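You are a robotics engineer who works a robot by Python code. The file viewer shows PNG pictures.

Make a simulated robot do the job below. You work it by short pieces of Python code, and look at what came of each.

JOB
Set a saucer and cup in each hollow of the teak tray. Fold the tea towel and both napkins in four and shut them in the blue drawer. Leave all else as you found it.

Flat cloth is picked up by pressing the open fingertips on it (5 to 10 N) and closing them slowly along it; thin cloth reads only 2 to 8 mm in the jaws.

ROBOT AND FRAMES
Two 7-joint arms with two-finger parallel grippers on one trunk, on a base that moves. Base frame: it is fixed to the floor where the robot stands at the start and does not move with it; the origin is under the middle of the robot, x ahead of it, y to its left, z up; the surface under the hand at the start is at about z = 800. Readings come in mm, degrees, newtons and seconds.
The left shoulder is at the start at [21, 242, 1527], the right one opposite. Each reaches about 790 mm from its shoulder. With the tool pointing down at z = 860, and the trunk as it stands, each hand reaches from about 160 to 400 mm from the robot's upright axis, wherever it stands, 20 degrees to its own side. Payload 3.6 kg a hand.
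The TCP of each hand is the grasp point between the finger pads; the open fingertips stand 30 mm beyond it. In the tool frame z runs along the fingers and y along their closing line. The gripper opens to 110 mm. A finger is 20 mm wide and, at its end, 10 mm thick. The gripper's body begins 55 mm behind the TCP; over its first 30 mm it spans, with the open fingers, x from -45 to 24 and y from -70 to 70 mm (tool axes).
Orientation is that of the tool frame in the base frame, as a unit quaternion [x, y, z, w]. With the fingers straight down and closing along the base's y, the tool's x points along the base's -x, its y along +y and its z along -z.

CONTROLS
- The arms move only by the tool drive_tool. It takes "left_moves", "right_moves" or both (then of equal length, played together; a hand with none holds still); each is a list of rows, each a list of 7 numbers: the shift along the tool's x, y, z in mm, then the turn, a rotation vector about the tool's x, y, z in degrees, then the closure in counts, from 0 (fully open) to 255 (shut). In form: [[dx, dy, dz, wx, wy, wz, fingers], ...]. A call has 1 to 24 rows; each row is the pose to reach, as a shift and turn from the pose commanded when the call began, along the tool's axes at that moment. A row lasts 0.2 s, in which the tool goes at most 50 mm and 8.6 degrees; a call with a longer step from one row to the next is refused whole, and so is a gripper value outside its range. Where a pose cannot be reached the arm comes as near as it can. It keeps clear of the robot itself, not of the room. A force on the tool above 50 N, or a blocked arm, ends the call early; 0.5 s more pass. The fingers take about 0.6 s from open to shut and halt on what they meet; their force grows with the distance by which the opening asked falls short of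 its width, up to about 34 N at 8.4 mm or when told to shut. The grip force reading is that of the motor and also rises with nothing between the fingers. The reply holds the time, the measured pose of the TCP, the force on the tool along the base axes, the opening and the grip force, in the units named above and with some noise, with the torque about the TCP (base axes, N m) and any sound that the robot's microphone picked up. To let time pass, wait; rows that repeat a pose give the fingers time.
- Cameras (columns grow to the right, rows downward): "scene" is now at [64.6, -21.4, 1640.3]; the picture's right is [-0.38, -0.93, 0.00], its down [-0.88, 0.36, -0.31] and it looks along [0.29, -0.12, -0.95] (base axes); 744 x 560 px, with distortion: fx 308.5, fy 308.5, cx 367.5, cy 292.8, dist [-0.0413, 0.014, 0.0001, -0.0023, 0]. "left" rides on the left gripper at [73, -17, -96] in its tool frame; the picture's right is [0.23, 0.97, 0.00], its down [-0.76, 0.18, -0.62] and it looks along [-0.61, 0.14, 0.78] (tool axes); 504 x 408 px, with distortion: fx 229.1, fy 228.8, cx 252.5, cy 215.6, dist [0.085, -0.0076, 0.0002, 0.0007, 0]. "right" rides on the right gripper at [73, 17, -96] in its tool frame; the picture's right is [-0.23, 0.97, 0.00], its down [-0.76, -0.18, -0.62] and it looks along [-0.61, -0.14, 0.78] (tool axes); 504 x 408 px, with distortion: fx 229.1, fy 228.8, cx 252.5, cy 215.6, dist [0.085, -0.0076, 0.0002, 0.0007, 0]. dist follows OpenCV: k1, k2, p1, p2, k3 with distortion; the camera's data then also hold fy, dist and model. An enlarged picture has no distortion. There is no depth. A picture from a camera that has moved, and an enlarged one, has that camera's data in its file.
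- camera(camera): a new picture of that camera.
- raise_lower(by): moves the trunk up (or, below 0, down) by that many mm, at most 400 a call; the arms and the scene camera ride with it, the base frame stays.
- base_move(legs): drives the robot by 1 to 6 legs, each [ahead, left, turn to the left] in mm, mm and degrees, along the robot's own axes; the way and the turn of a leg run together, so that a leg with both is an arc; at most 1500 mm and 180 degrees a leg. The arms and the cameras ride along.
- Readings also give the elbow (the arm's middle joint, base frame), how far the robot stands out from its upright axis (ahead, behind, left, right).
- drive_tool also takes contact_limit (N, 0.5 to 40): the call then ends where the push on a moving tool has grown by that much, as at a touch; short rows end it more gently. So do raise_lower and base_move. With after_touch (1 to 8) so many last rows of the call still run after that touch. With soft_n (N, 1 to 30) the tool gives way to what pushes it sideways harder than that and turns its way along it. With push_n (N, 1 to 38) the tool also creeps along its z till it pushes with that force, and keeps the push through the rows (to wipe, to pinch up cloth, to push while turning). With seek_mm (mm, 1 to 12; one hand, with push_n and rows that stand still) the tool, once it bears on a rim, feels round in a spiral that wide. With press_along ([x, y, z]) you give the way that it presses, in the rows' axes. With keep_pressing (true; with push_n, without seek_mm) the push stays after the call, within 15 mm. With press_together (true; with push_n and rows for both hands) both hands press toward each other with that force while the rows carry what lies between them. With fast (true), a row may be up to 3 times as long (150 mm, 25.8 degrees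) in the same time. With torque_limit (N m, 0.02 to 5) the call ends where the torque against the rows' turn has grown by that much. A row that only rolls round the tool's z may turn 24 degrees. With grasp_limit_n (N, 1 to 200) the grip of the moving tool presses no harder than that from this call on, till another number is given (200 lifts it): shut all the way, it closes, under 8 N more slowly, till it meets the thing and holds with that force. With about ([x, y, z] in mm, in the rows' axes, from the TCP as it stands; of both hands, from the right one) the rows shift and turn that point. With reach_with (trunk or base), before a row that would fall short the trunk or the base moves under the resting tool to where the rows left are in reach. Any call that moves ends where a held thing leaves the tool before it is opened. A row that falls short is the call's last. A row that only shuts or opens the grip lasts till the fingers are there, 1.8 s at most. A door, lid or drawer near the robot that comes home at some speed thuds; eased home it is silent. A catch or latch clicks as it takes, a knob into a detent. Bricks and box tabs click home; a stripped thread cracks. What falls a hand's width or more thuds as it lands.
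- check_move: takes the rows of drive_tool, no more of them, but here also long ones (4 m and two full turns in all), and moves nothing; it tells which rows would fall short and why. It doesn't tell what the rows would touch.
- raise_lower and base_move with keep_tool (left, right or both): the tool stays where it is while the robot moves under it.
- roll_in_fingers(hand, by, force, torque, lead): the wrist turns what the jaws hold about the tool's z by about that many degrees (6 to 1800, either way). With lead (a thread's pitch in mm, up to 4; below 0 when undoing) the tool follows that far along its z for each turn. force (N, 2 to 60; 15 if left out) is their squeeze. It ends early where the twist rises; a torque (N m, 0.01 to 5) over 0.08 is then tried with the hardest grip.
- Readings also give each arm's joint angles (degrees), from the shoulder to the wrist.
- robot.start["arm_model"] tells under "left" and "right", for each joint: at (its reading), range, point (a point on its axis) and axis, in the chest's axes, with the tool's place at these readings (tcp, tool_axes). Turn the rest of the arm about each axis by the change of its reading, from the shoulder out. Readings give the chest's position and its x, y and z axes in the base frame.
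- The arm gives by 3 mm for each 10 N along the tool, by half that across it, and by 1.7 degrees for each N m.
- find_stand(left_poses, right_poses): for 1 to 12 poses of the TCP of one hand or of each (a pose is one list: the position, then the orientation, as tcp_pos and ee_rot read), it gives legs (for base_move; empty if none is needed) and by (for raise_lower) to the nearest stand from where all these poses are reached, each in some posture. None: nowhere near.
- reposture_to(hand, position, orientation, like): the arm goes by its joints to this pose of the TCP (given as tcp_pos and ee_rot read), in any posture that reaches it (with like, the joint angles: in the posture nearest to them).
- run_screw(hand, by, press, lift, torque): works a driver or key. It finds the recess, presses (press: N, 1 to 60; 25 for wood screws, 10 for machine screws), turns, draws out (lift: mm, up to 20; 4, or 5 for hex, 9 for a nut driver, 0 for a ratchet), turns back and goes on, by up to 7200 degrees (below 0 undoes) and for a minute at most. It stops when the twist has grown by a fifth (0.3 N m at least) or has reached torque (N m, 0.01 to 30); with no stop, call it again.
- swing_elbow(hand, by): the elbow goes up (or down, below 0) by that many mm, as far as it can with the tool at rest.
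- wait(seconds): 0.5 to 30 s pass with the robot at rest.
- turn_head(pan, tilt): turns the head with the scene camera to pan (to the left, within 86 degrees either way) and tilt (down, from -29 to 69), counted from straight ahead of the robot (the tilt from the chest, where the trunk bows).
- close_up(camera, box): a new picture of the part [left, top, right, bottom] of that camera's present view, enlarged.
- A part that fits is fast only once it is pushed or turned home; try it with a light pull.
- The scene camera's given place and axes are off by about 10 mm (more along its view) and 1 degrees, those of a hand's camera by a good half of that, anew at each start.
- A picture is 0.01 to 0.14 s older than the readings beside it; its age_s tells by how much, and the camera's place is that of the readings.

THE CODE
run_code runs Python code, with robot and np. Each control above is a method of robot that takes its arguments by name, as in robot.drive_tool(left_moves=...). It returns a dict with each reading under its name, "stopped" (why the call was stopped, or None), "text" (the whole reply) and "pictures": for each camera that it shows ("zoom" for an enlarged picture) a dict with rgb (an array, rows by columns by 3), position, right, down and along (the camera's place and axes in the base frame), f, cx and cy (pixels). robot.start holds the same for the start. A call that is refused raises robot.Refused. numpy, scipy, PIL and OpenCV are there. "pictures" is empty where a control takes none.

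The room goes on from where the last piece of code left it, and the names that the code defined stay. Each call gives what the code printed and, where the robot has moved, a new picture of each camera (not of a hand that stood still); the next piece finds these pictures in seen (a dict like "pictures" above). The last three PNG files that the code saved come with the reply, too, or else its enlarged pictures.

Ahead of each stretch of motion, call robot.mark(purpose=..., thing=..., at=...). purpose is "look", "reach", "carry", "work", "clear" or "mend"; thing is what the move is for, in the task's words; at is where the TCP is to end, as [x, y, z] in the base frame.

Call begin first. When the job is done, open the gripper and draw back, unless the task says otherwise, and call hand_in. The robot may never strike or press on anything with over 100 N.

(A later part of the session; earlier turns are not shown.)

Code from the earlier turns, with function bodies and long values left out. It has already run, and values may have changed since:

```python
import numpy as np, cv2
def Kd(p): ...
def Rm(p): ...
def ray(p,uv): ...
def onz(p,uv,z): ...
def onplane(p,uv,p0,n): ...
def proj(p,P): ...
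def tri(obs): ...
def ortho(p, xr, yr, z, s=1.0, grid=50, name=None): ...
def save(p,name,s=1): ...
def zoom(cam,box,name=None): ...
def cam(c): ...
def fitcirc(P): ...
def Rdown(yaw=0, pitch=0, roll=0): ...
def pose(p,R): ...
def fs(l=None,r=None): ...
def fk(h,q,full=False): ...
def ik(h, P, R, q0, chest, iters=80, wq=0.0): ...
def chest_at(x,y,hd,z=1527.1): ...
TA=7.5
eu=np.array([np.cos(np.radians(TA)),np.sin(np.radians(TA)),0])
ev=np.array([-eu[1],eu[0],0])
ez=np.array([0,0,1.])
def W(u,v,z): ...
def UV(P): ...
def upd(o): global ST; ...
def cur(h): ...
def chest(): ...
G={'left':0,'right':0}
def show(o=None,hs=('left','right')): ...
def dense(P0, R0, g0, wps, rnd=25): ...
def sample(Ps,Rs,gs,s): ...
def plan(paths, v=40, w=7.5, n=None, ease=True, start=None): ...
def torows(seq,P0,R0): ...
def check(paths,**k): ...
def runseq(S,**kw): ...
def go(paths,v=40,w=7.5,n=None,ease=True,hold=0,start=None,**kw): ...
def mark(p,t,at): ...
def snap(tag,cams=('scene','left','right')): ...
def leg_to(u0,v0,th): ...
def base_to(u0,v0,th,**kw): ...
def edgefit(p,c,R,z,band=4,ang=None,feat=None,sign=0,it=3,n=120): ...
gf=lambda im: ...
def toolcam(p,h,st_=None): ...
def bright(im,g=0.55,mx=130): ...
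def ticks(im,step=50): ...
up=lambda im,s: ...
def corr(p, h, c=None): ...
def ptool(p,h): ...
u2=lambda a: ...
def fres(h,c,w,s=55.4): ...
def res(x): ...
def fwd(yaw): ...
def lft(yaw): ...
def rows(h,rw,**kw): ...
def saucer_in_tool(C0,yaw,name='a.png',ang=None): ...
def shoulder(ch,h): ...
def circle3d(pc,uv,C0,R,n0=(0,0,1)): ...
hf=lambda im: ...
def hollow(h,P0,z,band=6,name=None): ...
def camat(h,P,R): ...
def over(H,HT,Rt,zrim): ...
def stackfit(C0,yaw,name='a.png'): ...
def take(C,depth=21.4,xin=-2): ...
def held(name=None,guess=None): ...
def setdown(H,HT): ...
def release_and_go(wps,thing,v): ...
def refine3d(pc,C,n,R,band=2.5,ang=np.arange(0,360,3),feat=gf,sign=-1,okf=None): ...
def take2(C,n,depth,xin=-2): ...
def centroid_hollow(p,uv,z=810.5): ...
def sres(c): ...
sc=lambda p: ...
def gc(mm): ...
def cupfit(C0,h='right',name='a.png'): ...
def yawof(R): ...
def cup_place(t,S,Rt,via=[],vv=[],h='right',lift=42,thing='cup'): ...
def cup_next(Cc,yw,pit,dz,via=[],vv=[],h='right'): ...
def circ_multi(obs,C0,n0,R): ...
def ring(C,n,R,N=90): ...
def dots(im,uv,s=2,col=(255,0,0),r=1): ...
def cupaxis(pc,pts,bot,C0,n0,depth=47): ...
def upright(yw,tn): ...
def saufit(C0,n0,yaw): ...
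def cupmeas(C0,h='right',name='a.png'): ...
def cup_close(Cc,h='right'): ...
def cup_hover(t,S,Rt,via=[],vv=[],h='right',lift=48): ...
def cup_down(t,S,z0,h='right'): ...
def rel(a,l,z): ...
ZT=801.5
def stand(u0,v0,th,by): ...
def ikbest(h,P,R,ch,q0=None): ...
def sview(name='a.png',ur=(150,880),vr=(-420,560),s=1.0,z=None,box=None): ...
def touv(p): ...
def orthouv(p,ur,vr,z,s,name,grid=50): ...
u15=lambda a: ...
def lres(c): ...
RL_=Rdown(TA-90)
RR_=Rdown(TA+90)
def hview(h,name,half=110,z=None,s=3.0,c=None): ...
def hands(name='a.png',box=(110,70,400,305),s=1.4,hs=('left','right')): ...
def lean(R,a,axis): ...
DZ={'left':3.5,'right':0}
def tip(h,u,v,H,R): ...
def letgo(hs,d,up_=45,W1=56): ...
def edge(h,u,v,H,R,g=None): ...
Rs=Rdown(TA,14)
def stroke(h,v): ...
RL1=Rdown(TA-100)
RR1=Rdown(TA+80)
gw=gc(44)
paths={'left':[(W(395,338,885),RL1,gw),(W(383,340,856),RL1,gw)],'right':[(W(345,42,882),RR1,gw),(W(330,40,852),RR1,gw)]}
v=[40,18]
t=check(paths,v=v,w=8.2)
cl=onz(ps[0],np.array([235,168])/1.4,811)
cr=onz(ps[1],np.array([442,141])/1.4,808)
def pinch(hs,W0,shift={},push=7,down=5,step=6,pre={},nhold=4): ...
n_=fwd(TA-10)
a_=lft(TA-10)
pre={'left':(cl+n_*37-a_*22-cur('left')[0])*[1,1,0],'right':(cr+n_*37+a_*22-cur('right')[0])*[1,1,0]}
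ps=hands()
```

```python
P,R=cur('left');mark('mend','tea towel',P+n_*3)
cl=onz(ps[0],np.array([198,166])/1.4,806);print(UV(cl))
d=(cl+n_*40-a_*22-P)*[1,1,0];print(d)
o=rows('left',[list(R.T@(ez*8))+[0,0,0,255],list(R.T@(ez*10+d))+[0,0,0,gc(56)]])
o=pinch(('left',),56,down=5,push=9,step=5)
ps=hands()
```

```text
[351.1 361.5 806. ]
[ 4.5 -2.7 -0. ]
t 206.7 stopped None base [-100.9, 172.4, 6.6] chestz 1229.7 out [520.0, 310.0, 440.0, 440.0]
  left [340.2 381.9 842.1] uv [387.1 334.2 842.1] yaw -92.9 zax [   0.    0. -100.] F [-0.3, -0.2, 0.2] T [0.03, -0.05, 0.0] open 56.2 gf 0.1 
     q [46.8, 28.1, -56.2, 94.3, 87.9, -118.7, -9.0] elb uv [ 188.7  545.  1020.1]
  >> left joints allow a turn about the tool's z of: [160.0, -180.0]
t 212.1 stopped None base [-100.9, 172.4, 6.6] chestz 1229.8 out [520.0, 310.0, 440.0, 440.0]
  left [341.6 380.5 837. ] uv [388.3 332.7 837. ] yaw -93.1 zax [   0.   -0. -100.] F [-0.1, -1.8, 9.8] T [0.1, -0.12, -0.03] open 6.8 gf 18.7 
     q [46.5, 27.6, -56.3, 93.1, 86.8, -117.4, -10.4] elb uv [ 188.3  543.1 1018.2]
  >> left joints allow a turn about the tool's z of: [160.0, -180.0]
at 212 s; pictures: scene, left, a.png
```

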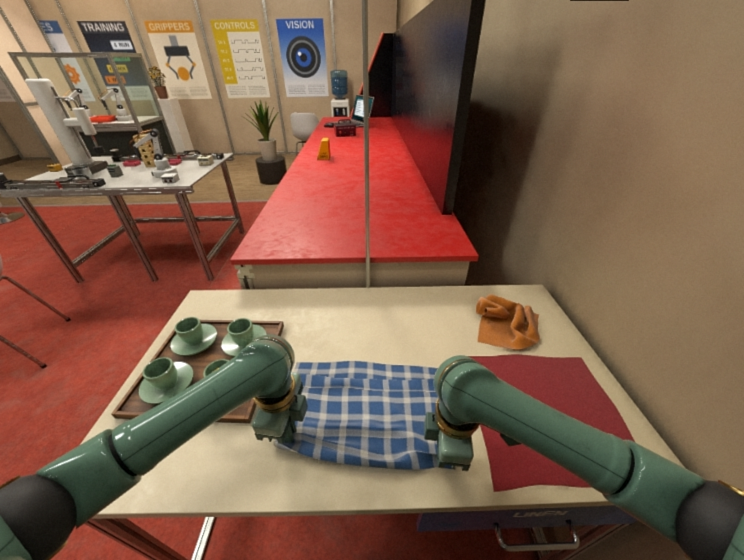

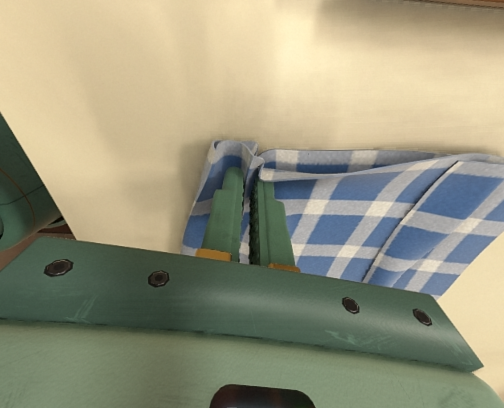

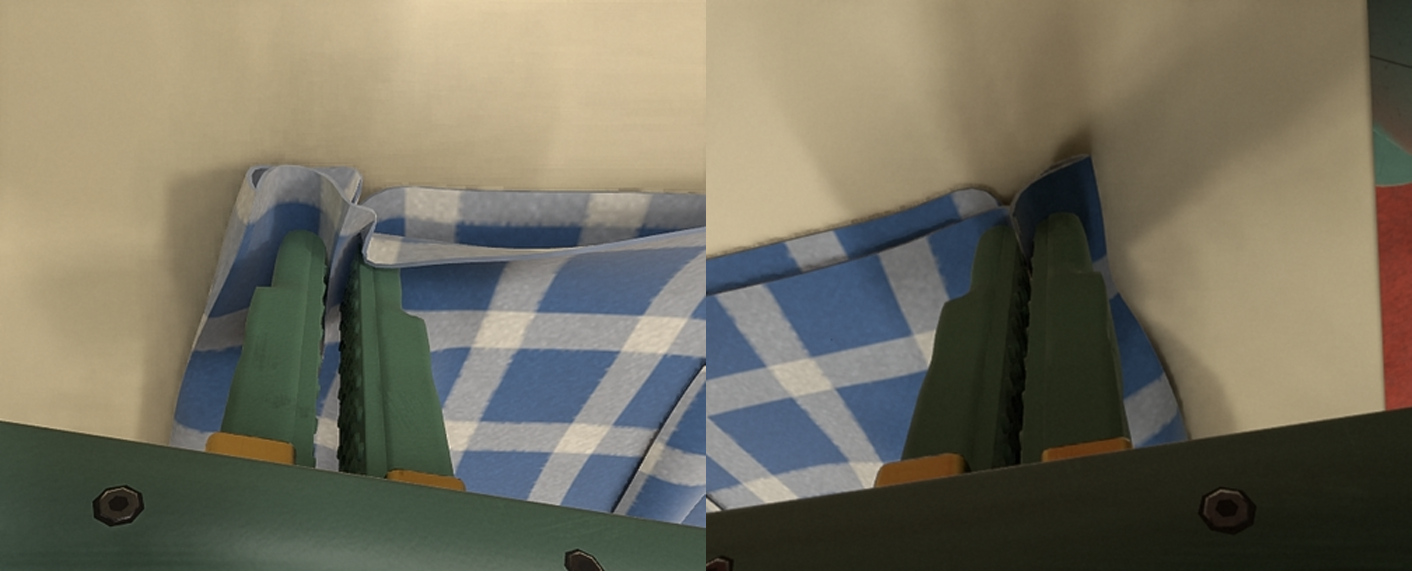

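```python
paths={'left':[tip('left',392,333,28,lean(RL1,0,ev)),tip('left',445,330,140,Rdown(TA-94)),tip('left',505,326,240,RL_)],
       'right':[tip('right',342,39,28,RR1),tip('right',425,33,140,Rdown(TA+86)),tip('right',505,29,240,RR_)]};v=[14,26,26]
t=check(paths,v=v)
if 'every row' in t:
    mark('mend','tea towel',paths['right'][-1][0])
    o=go(paths,v=v)
zoom('scene',[230,290,510,470],'a.png');ps=hands('b.png',box=(60,0,444,310),s=1.3)
```

```text
14 rows: every row is in reach
t 216.0 stopped None base [-100.9, 172.4, 6.6] chestz 1229.3 out [640.0, 310.0, 400.0, 390.0]
  left [ 457.7  390.  1070.5] uv [ 504.7  326.9 1070.5] yaw -82.1 zax [  -0.    1. -100.] F [-0.3, -0.2, -0.1] T [0.0, -0.05, -0.02] open 3.1 gf 6.3 
     q [84.3, 19.8, -60.9, 69.9, 123.9, -140.4, 9.1] elb uv [ 288.8  500.7 1177.9]
  right [ 498.5   93.3 1068.2] uv [ 506.4   27.4 1068.2] yaw 97.0 zax [  -0.    0. -100.] F [-0.1, 0.1, -0.1] T [0.02, -0.01, -0.04] open 2.6 gf 33.7 
     q [83.6, 17.5, -58.8, 67.1, 121.9, -141.0, 6.7] elb uv [ 281.7 -134.8 1174. ]
  >> left joints allow a turn about the tool's z of: [190.0, -210.0] | right joints allow a turn about the tool's z of: [210.0, -190.0]
at 216 s; pictures: scene, right, left, a.png, b.png
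```

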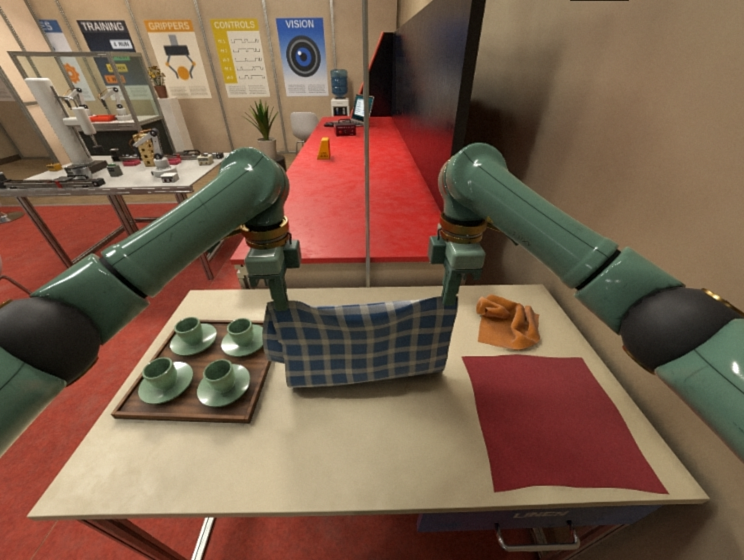

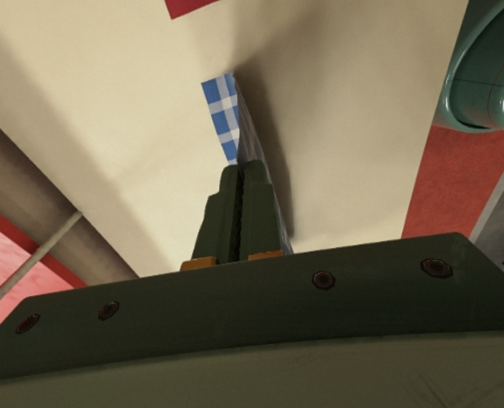

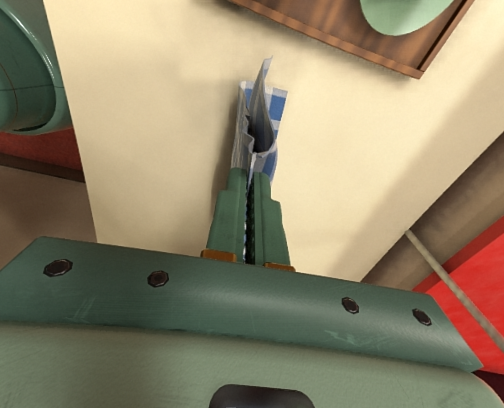

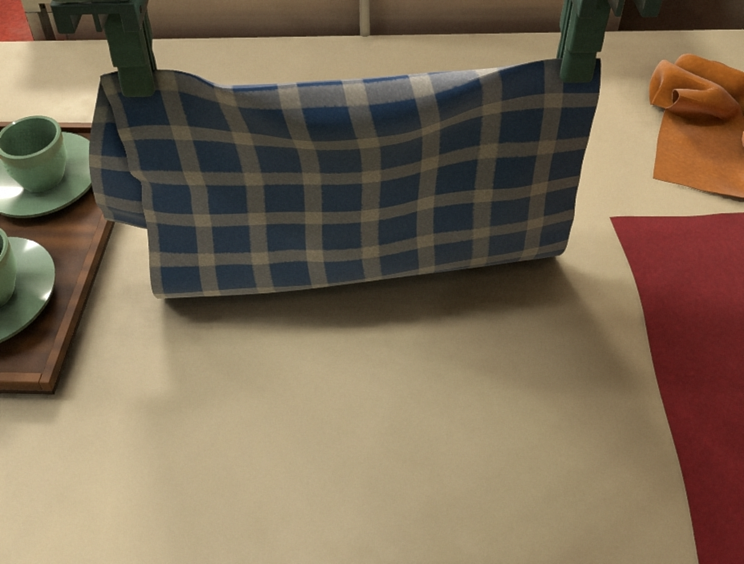

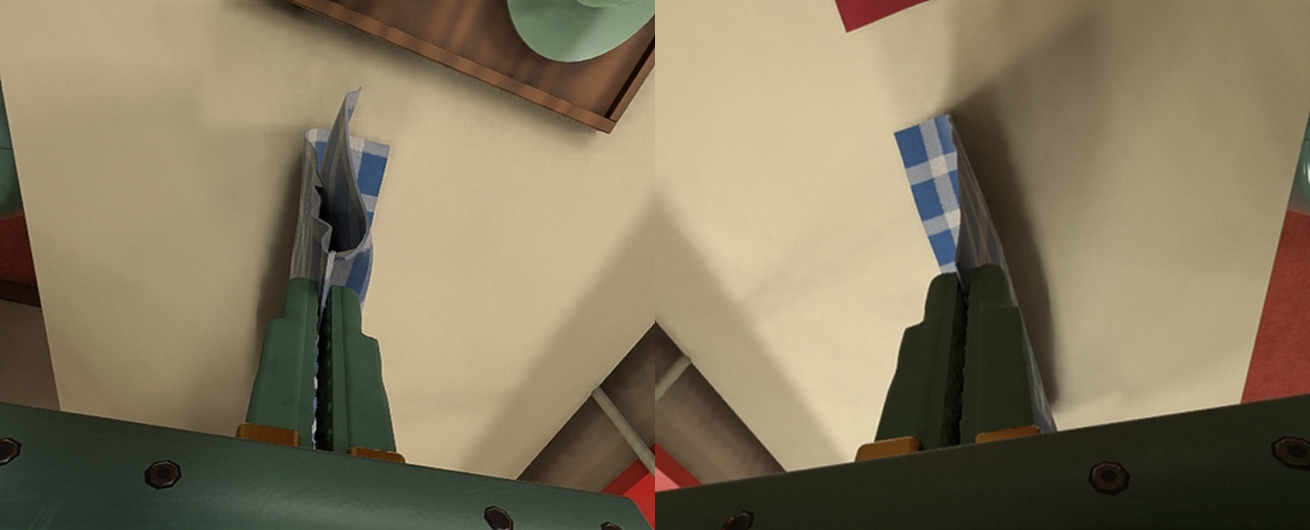

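```python
paths={'left':[tip('left',395,326,128,lean(RL_,-10,ev)),tip('left',290,326,18,lean(RL_,-24,ev))],
       'right':[tip('right',395,29,128,lean(RR_,-10,ev)),tip('right',290,29,18,lean(RR_,-24,ev))]};v=[24,20]
t=check(paths,v=v)
if 'every row' in t:
    mark('mend','tea towel',paths['right'][-1][0])
    o=go(paths,v=v)
p=sview(ur=(200,650),vr=(-100,450),s=1.6);ps=hands('b.png',box=(60,40,444,340),s=1.3)
```

```text
16 rows: every row is in reach
t 220.8 stopped None base [-100.9, 172.4, 6.6] chestz 1229.5 out [380.0, 310.0, 490.0, 490.0]
  left [232.2 358.7 851. ] uv [277.  325.3 851. ] yaw -82.5 zax [ 40.   5. -91.] F [-0.3, -0.3, 0.2] T [0.02, -0.03, 0.01] open 2.9 gf 5.4 
     q [34.1, 40.7, -69.7, 129.9, 53.5, -112.6, 22.3] elb uv [ 119.9  603.6 1006.8]
  right [271.5  64.2 847.4] uv [277.6  28.2 847.4] yaw 97.5 zax [ 40.   5. -92.] F [0.0, -0.3, 0.1] T [0.06, 0.05, 0.02] open 2.6 gf 33.4 
     q [33.6, 40.5, -68.7, 128.7, 53.1, -110.5, 18.5] elb uv [ 105.  -244.8 1006. ]
  >> left joints allow a turn about the tool's z of: [240.0, -190.0] | right joints allow a turn about the tool's z of: [190.0, -230.0]
at 221 s; pictures: scene, right, left, a.png, b.png
```

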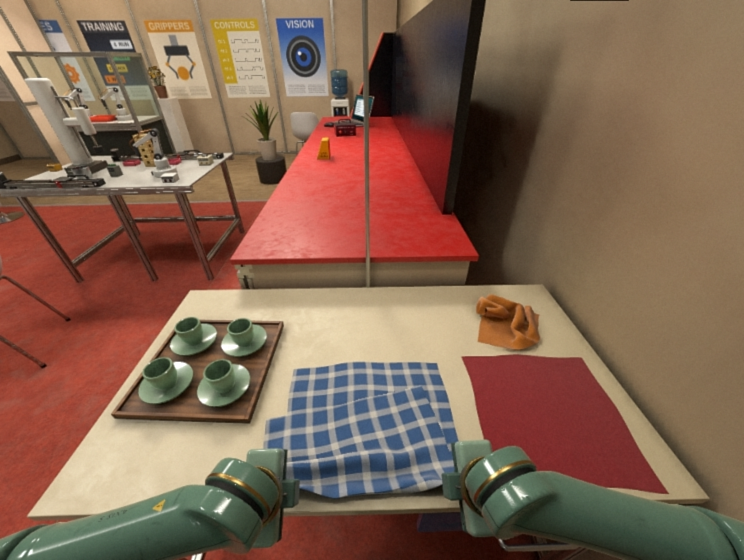

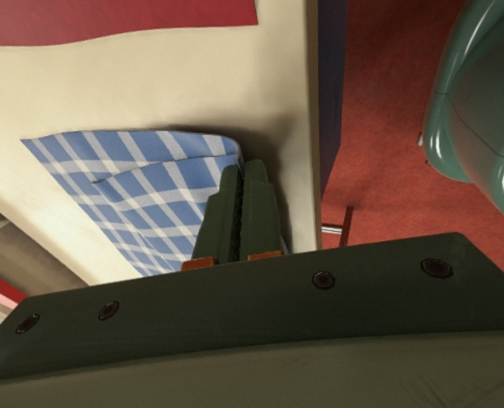

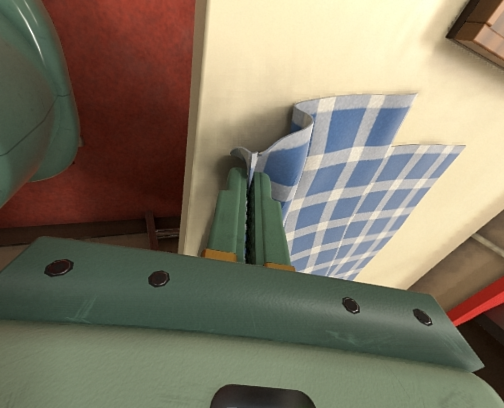

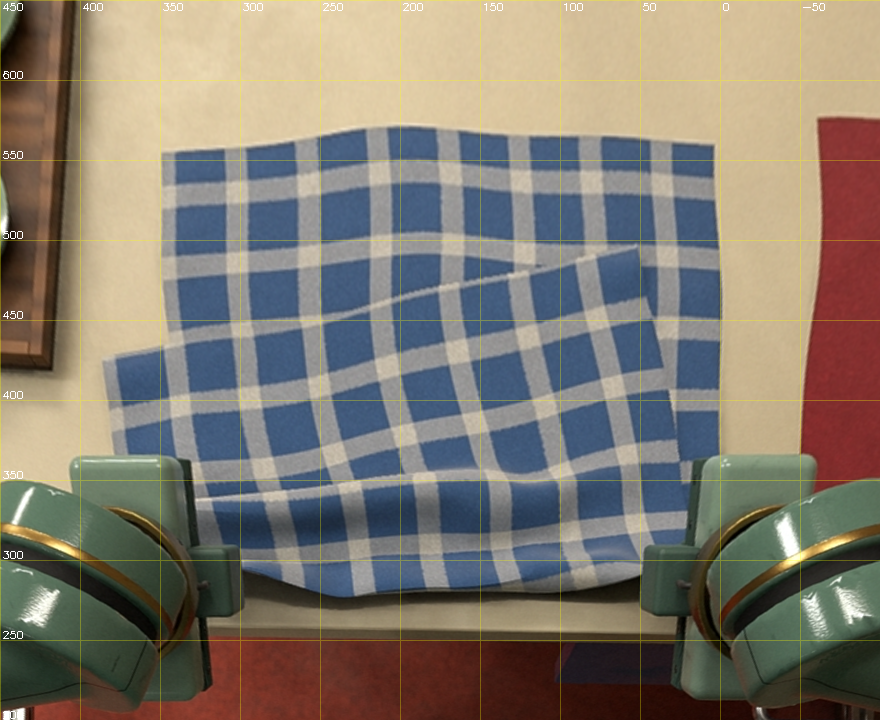

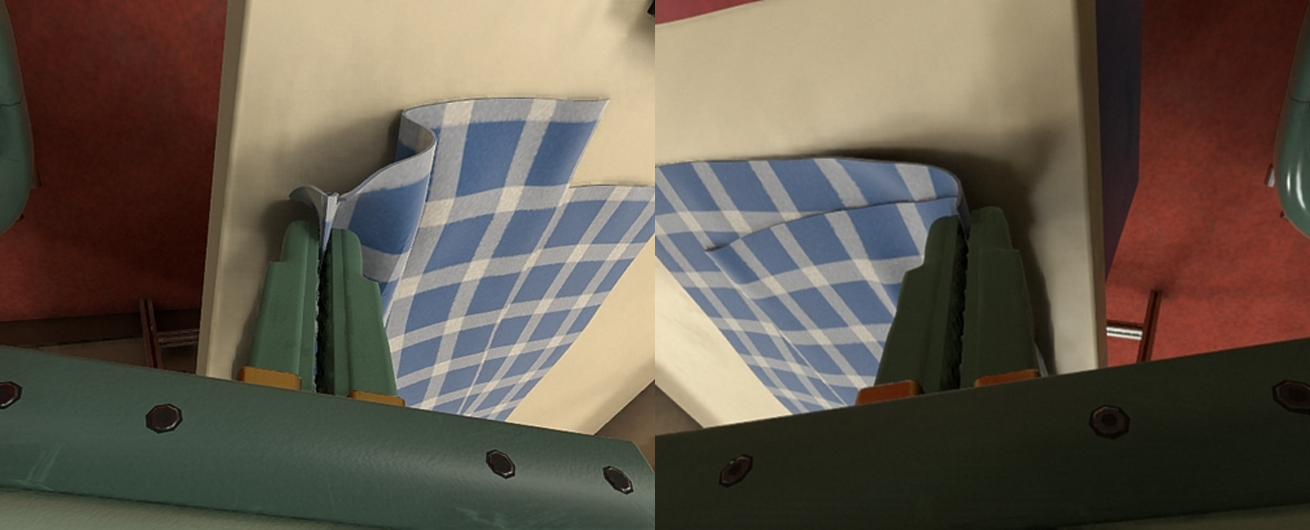

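```python
p=sview('a.png',ur=(200,700),vr=(-100,480),s=1.6)
ps=hands('b.png',box=(0,0,504,408),s=1.0)
p=cam('scene');save(up(p['rgb'],1.5),'c.png')
```

```text
at 221 s; pictures: a.png, b.png, c.png
```

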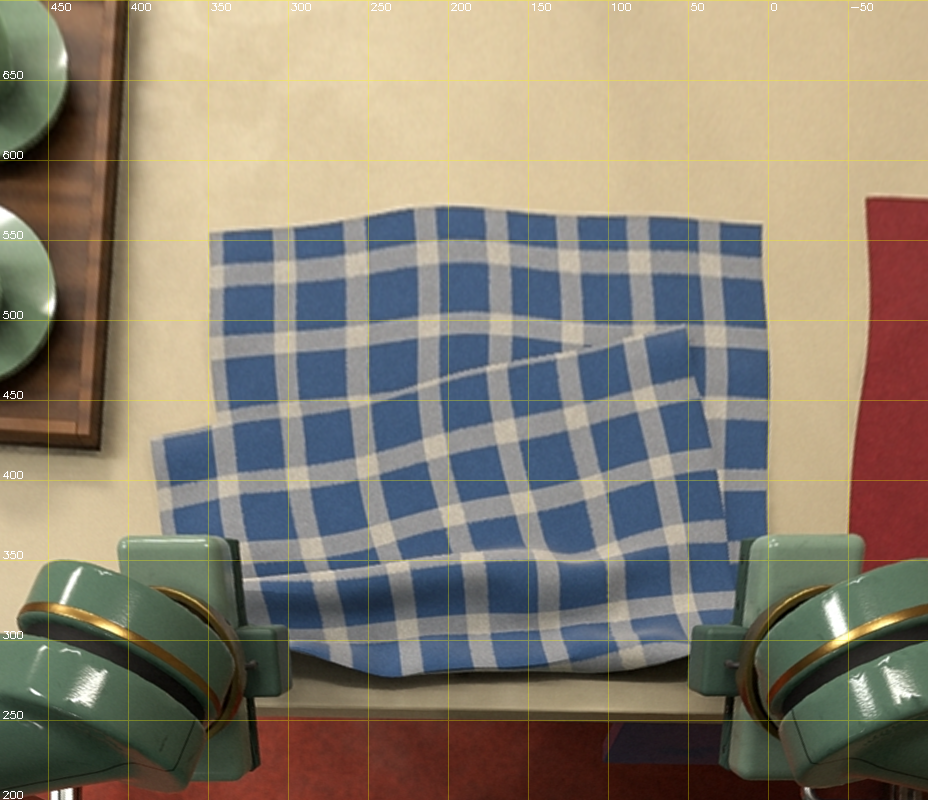

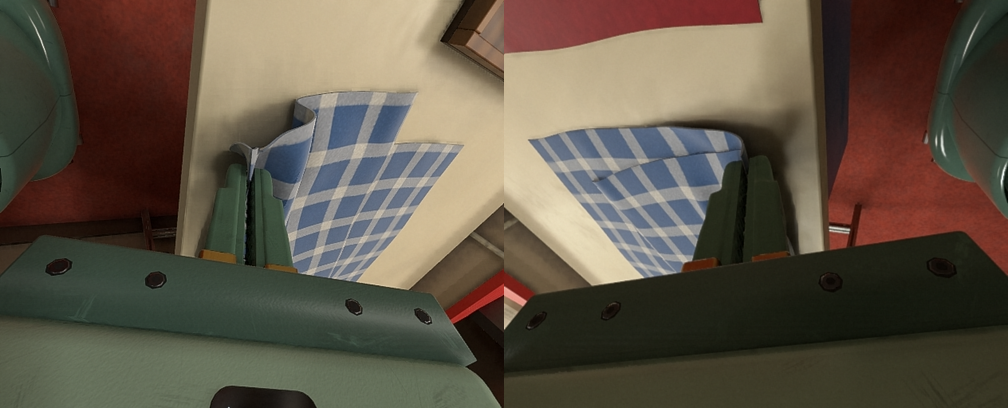

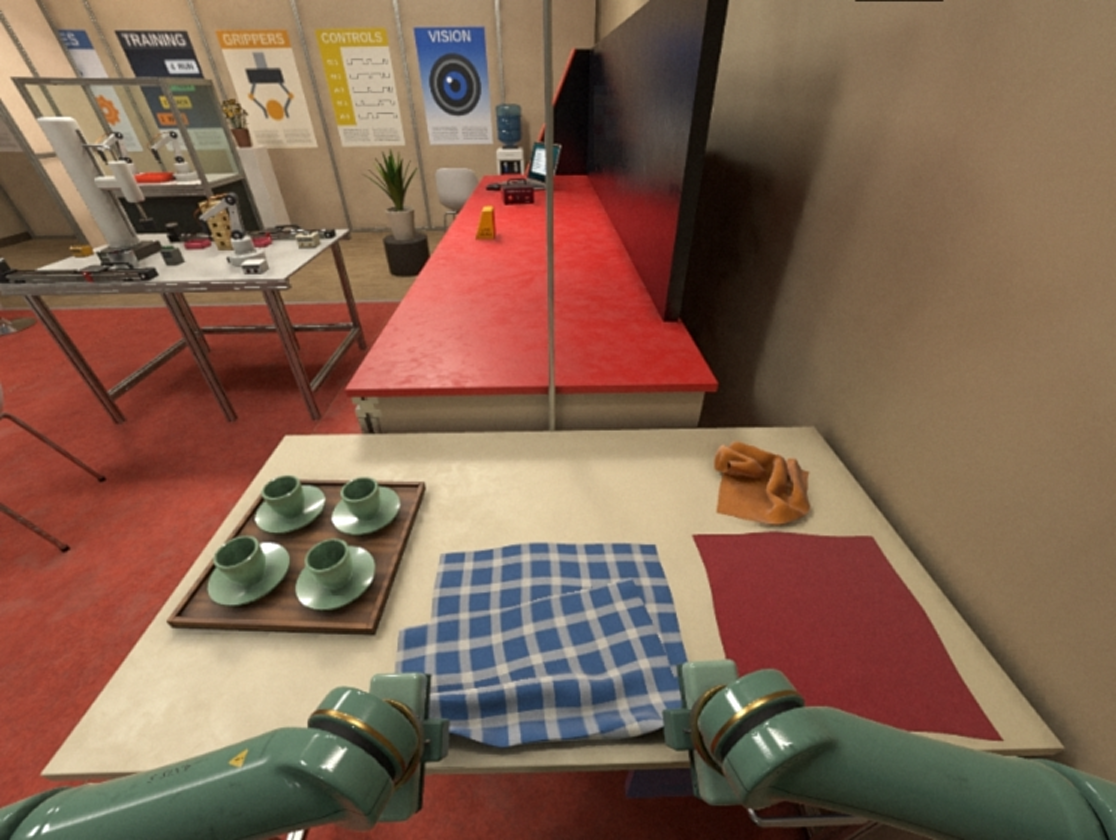

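```python
RLs=Rdown(TA-90+8);RRs=Rdown(TA+90+12)
paths={}
for h,(u,v),R2 in (('left',(394,367),RLs),('right',(460,60),RRs)):
    P,R=cur(h)
    paths[h]=[(P-eu*7-ez*2,R,gc(14)),(P-eu*16-ez*4,R,gc(30)),(P-eu*26-ez*2,R,gc(45)),(P-eu*34+ez*18,R,gc(45)),(P-eu*30+ez*48,R,gc(45)),tip(h,u-30,v,65,R2)+(gc(45),),tip(h,u,v,42,R2)+(gc(45),)]
check(paths,v=[8,10,11,20,30,40,30])
mark('mend','tea towel',paths['left'][-1][0])
o=go(paths,v=[8,10,11,20,30,40,30])
p=sview('a.png',ur=(200,700),vr=(-100,480),s=1.6)
ps=hands('b.png')
```

```text
12 rows: every row is in reach
t 223.7 stopped None base [-100.9, 172.4, 6.6] chestz 1229.5 out [600.0, 310.0, 470.0, 370.0]
  left [343.3 415.6 876.6] uv [394.6 367.2 876.6] yaw -74.5 zax [   0.   -0. -100.] F [-0.6, 0.0, 0.3] T [0.0, -0.09, -0.01] open 45.0 gf 0.1 
     q [49.0, 33.1, -53.4, 97.8, 95.4, -123.3, 10.3] elb uv [ 189.9  570.  1037.9]
  right [448.  120.5 874.4] uv [459.9  61.  874.4] yaw 110.0 zax [  -0.    0. -100.] F [-0.1, -0.2, 0.0] T [0.03, -0.01, 0.0] open 44.5 gf 0.0 
     q [58.3, 14.6, -55.8, 72.4, 88.7, -119.5, -18.8] elb uv [ 233.5 -119.5 1049.9]
  >> left joints allow a turn about the tool's z of: [180.0, -160.0] | right joints allow a turn about the tool's z of: [190.0, -150.0]
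at 224 s; pictures: scene, right, left, a.png, b.png
```

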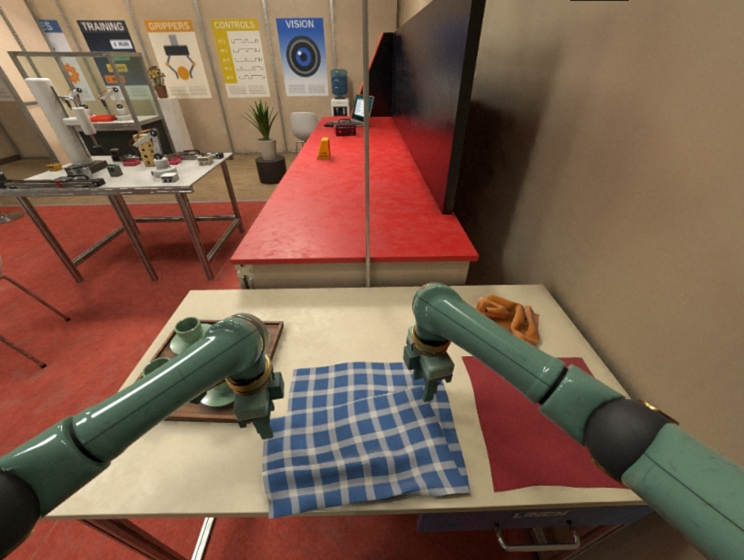

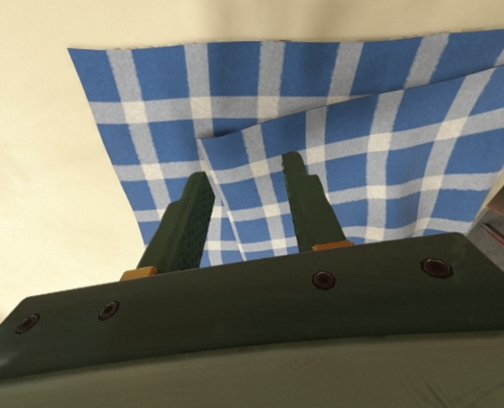

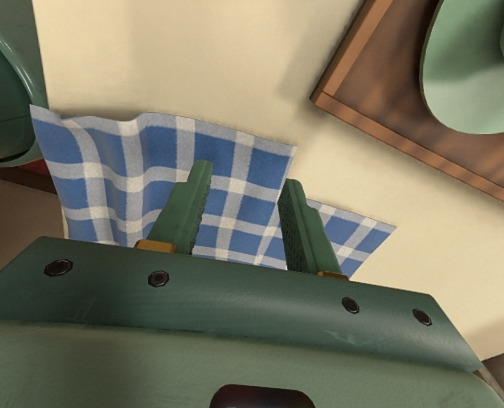

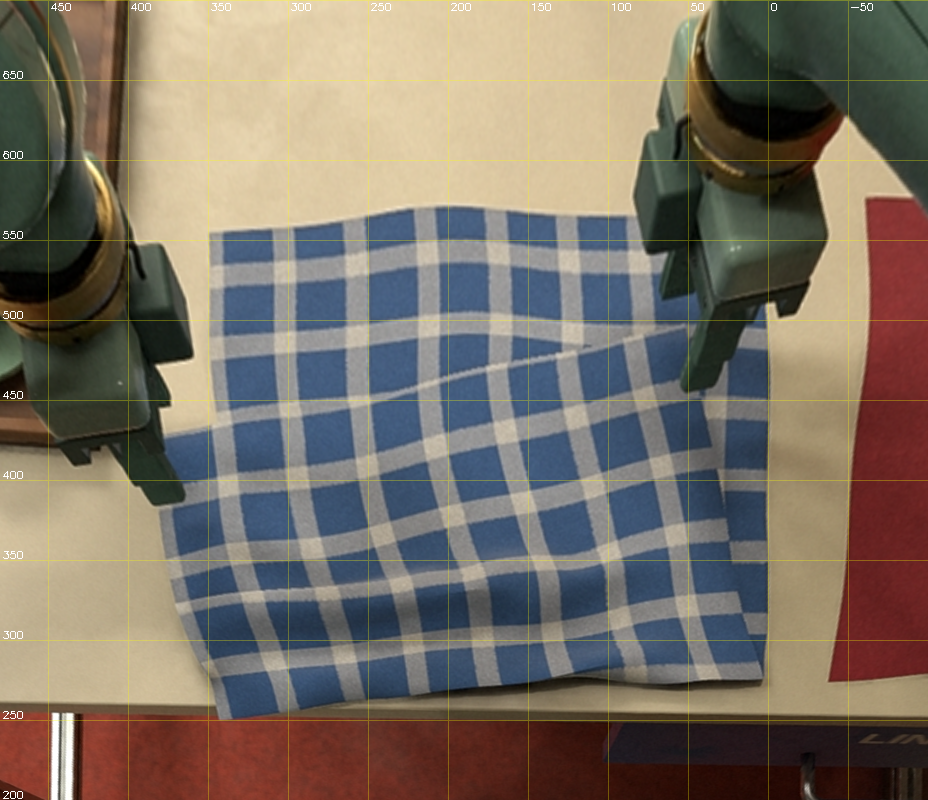

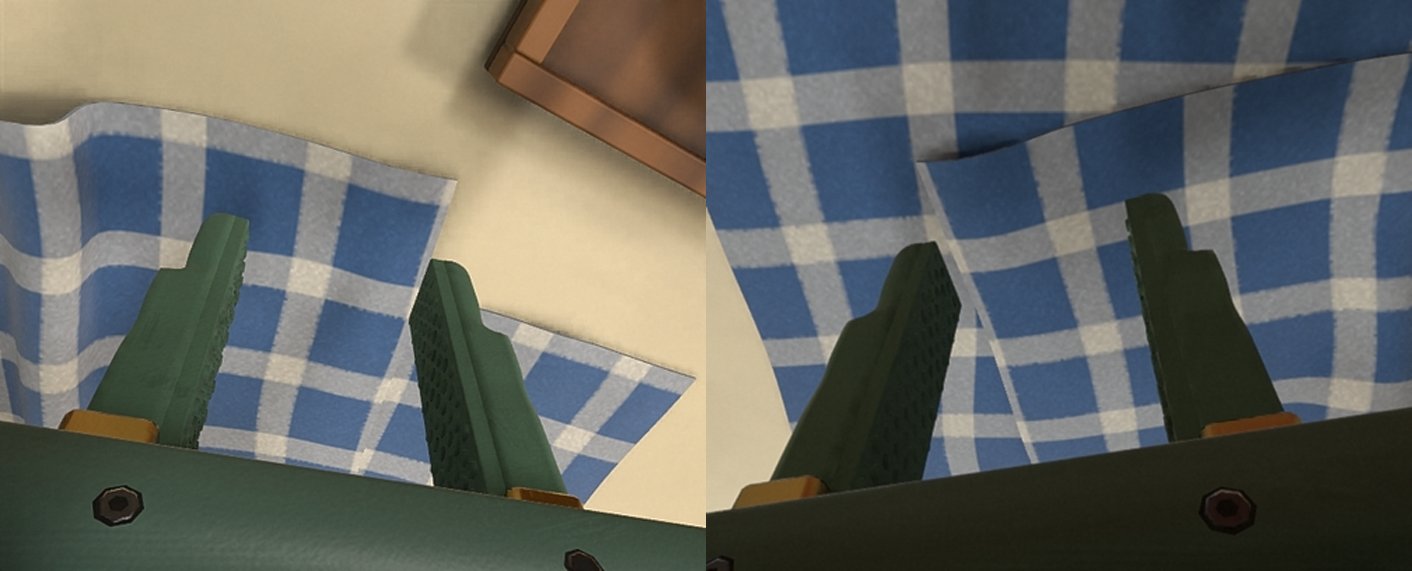

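```python
for nm,i,px in (('S left corner',0,(457,180)),('S left edge',0,(250,115)),('S far edge L',0,(405,345)),('L left corner',0,(695,378)),('S right corner',1,(918-706,161)),('S right edge',1,(1200-706,93)),('S far edge R',1,(1030-706,462))):
    print(nm,[UV(onz(ps[i],(px[0]/1.4,px[1]/1.4),ZT+dz)) for dz in (1.5,5)])
```

```text
S left corner [array([427.5, 386.3, 803. ]), array([426.3, 387.3, 806.5])]
S left edge [array([362.4, 382.2, 803. ]), array([362.6, 383.4, 806.5])]
S far edge L [array([439. , 321.6, 803. ]), array([437.7, 323.9, 806.5])]
L left corner [array([553.4, 347.6, 803. ]), array([549.7, 349.4, 806.5])]
S right corner [array([494.7,  52.2, 803. ]), array([493.9,  50.9, 806.5])]
S right edge [array([415.3,  34.5, 803. ]), array([416.1,  33.6, 806.5])]
S far edge R [array([467. , 186.3, 803. ]), array([466.8, 182.2, 806.5])]
at 224 s; pictures: none, as the robot has not moved
```

```python
paths={'left':[tip('left',399,369,4,RLs)],'right':[tip('right',459.5,61,5,RRs)]}
mark('reach','tea towel',paths['left'][-1][0])
o=go(paths,v=22)
o=pinch(('left','right'),45,push=7,down=5)
ps=hands('b.png')
```

```text
t 224.5 stopped None base [-100.9, 172.5, 6.6] chestz 1229.5 out [600.0, 310.0, 460.0, 370.0]
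  left [347.9 418.3 839. ] uv [399.5 369.3 839. ] yaw -74.5 zax [   0.    0. -100.] F [-0.3, -0.3, 0.2] T [0.04, -0.04, -0.01] open 45.0 gf 0.1 
     q [45.7, 31.0, -52.8, 92.4, 87.7, -117.1, 3.1] elb uv [ 181.8  561.  1023.1]
  right [448.  120.5 835.6] uv [459.9  61.  835.6] yaw 109.3 zax [   1.    0. -100.] F [0.0, 0.0, 0.2] T [0.01, -0.01, 0.0] open 44.5 gf 0.1 
     q [55.6, 13.1, -56.4, 67.6, 81.6, -111.7, -24.7] elb uv [ 226.4 -111.6 1038.1]
  >> left joints allow a turn about the tool's z of: [170.0, -170.0] | right joints allow a turn about the tool's z of: [200.0, -140.0]
t 227.5 stopped None base [-100.8, 172.5, 6.6] chestz 1229.8 out [600.0, 310.0, 460.0, 370.0]
  left [347.4 417.9 834.9] uv [399.  369.  834.9] yaw -74.4 zax [   0.   -0. -100.] F [0.7, 0.0, 4.8] T [0.04, -0.07, 0.0] open 2.3 gf 34.6 
     q [45.3, 30.8, -52.8, 91.7, 86.9, -116.1, 2.2] elb uv [ 180.7  560.2 1021. ]
  right [448.  120.1 832.2] uv [459.8  60.6 832.2] yaw 109.5 zax [   1.    0. -100.] F [0.5, -0.1, 9.0] T [-0.02, 0.03, 0.0] open 2.6 gf 33.8 
     q [55.4, 12.9, -56.4, 67.0, 80.8, -110.8, -25.5] elb uv [ 225.7 -110.4 1036.9]
  >> left joints allow a turn about the tool's z of: [170.0, -170.0] | right joints allow a turn about the tool's z of: [220.0, -140.0]
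at 228 s; pictures: scene, right, left, b.png
```

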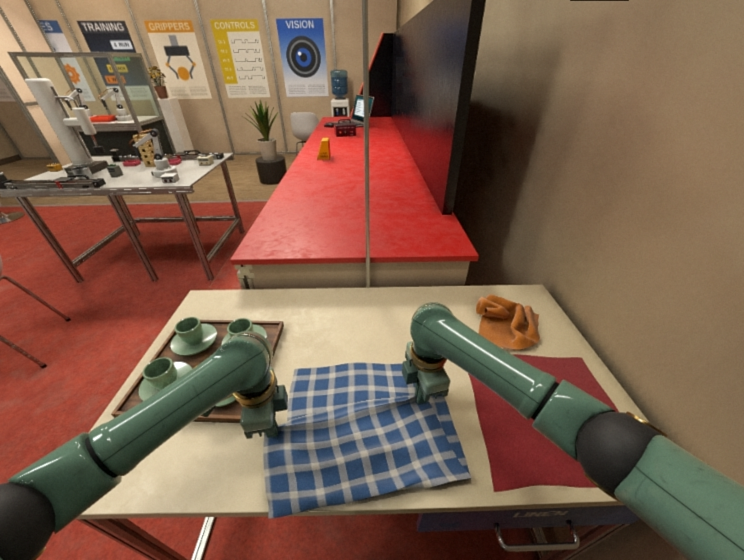

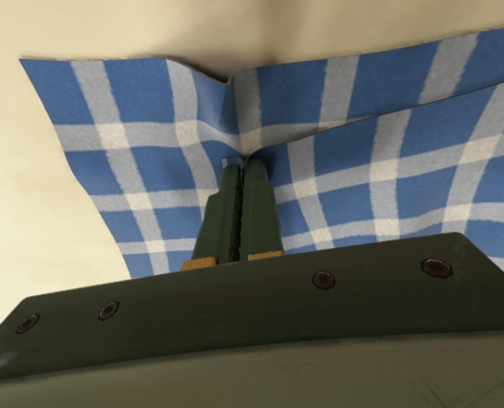

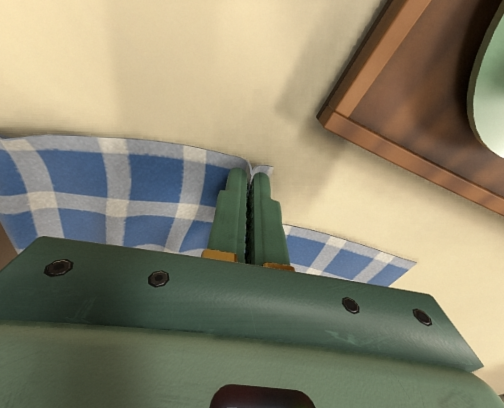

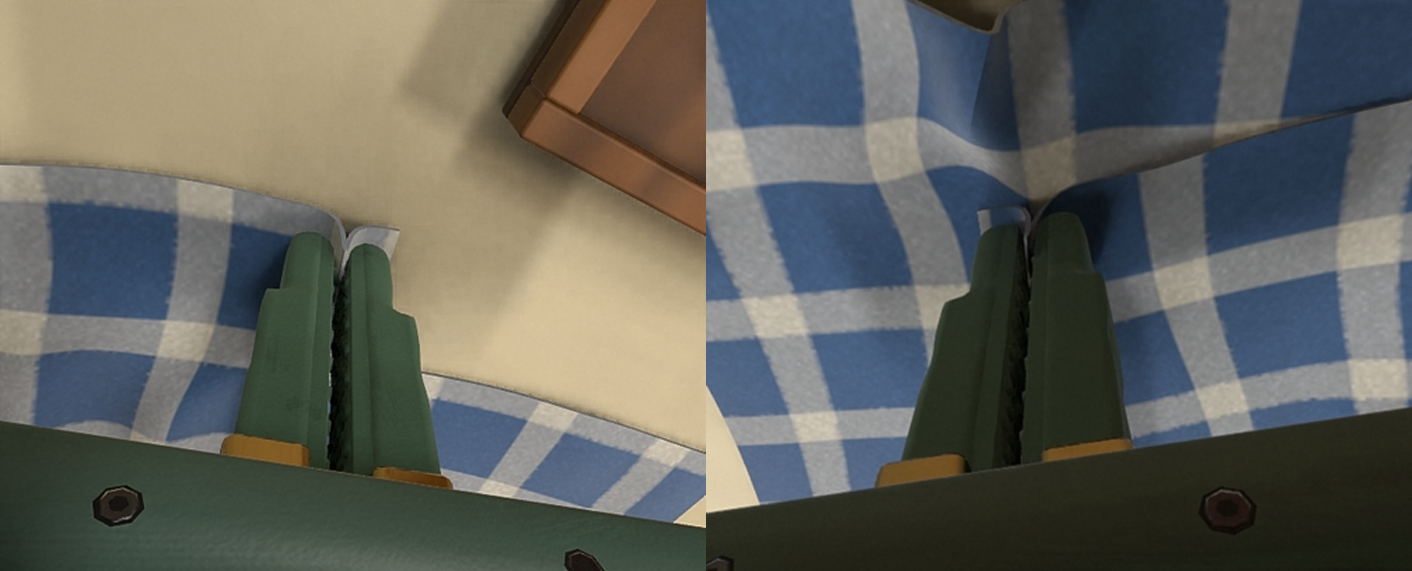

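```python
paths={'left':[tip('left',402,366,25,RLs),tip('left',436,335,105,RL_)],'right':[tip('right',457,58,25,RRs),tip('right',440,22,105,RR_)]}
mark('work','tea towel',tip('left',502,332,0,RL_)[0])
o=go(paths,v=[18,25])
p=sview('a.png',ur=(200,700),vr=(-100,480),s=1.6)
ps=hands('b.png',box=(0,0,504,408),s=1.4)
```

```text
t 229.4 stopped None base [-100.9, 172.5, 6.6] chestz 1229.6 out [570.0, 310.0, 440.0, 430.0]
  left [388.4 388.4 937.2] uv [435.8 334.4 937.2] yaw -82.5 zax [  -0.    1. -100.] F [-0.2, -0.3, 0.1] T [0.04, -0.04, 0.03] open 2.3 gf 34.4 
     q [61.5, 26.8, -56.7, 90.0, 105.6, -130.7, 8.4] elb uv [ 237.3  538.6 1074.9]
  right [432.6  79.2 933.4] uv [439.2  22.1 933.4] yaw 97.3 zax [  -0.    0. -100.] F [0.0, -0.1, 0.1] T [0.01, 0.01, 0.03] open 2.6 gf 34.1 
     q [61.7, 24.8, -56.5, 87.0, 103.9, -129.5, 5.0] elb uv [ 231.2 -173.8 1073.9]
  >> left joints allow a turn about the tool's z of: [190.0, -170.0] | right joints allow a turn about the tool's z of: [170.0, -180.0]
at 230 s; pictures: scene, right, left, a.png, b.png
```

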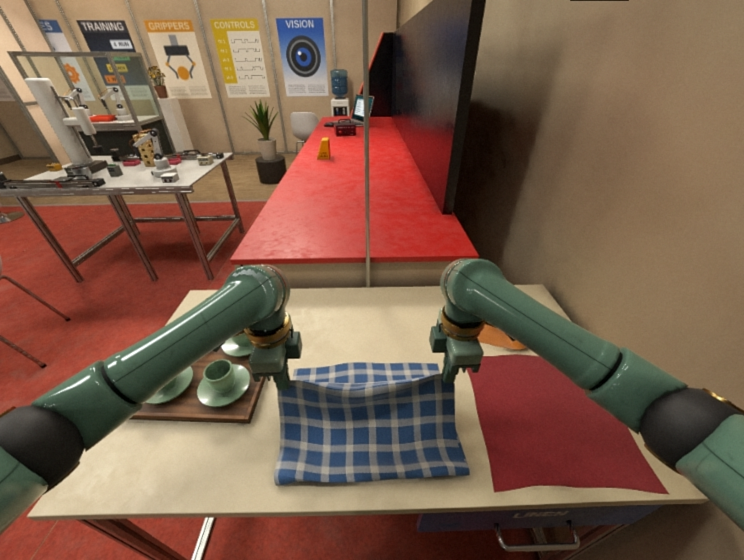

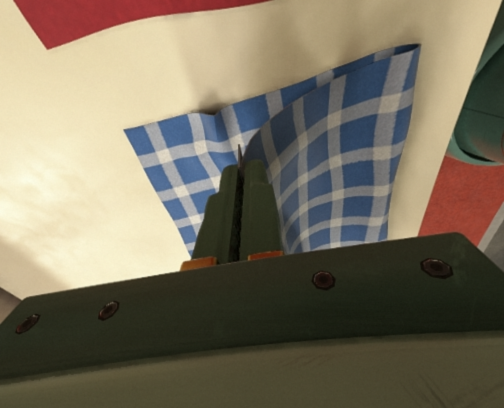

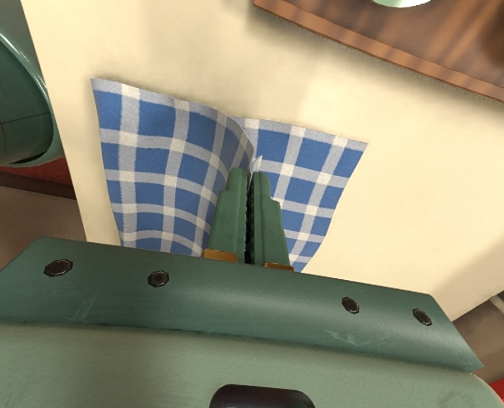

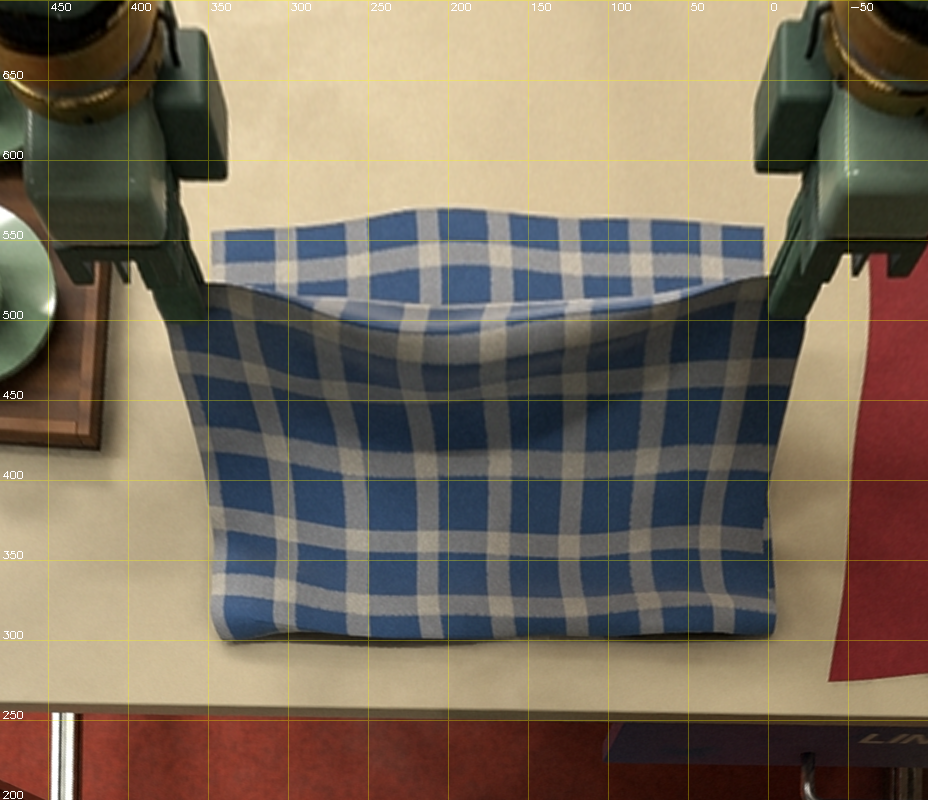

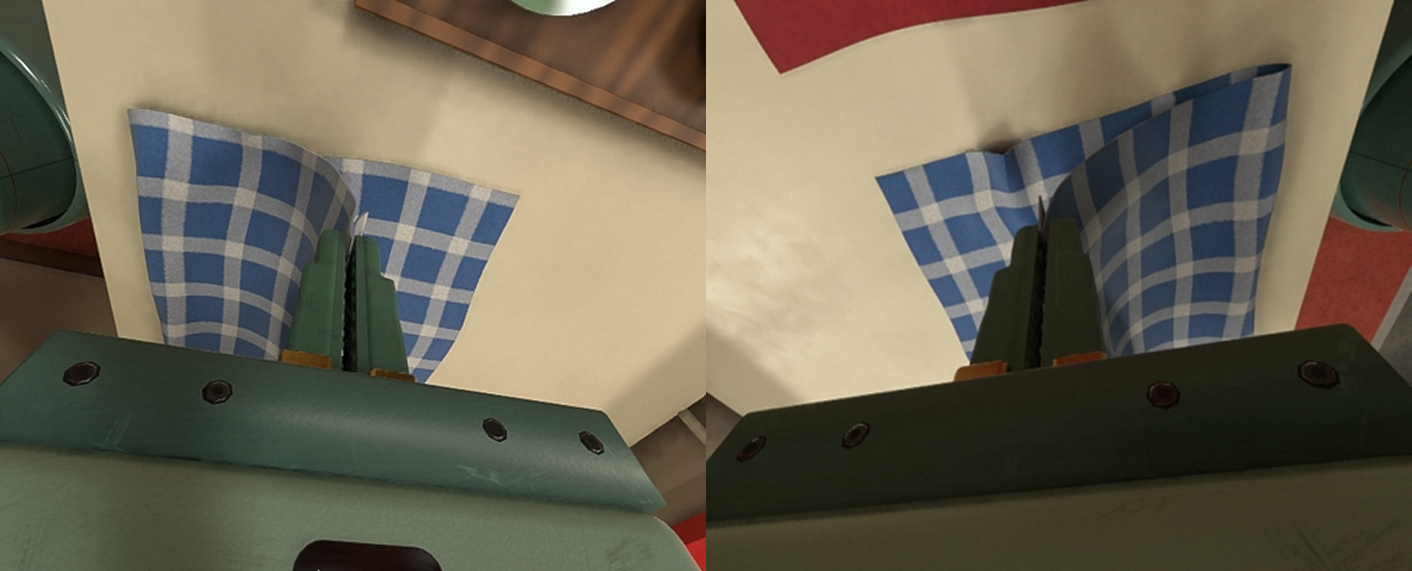

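```python
paths={}
for h,v,R,du in (('left',333,RL_,0),('right',19,RR_,2)):
    paths[h]=[tip(h,486+du,v,48,R),tip(h,502+du,v,20,R),tip(h,496+du,v,4,R)]
o=go(paths,v=[22,14,9])
p=sview('a.png',ur=(200,700),vr=(-100,480),s=1.6)
ps=hands('b.png')
```

```text
t 231.9 stopped None base [-100.9, 172.4, 6.6] chestz 1229.2 out [630.0, 310.0, 370.0, 360.0]
  left [448.6 395.  839.2] uv [496.3 333.1 839.2] yaw -82.7 zax [   0.    0. -100.] F [-0.1, -0.2, 0.3] T [0.03, -0.03, 0.03] open 2.3 gf 33.6 
     q [57.9, 14.1, -52.0, 59.3, 80.4, -109.5, -21.8] elb uv [ 242.7  472.6 1048.9]
  right [491.9  83.7 836. ] uv [498.6  18.8 836. ] yaw 97.3 zax [  -0.    0. -100.] F [0.0, -0.1, 0.4] T [0.02, 0.01, 0.03] open 2.6 gf 33.8 
     q [59.7, 12.5, -53.7, 54.9, 80.5, -106.9, -25.4] elb uv [ 239.8 -109.3 1056. ]
  >> left joints allow a turn about the tool's z of: [150.0, -230.0] | right joints allow a turn about the tool's z of: [200.0, -140.0]
at 232 s; pictures: scene, right, left, a.png, b.png
```

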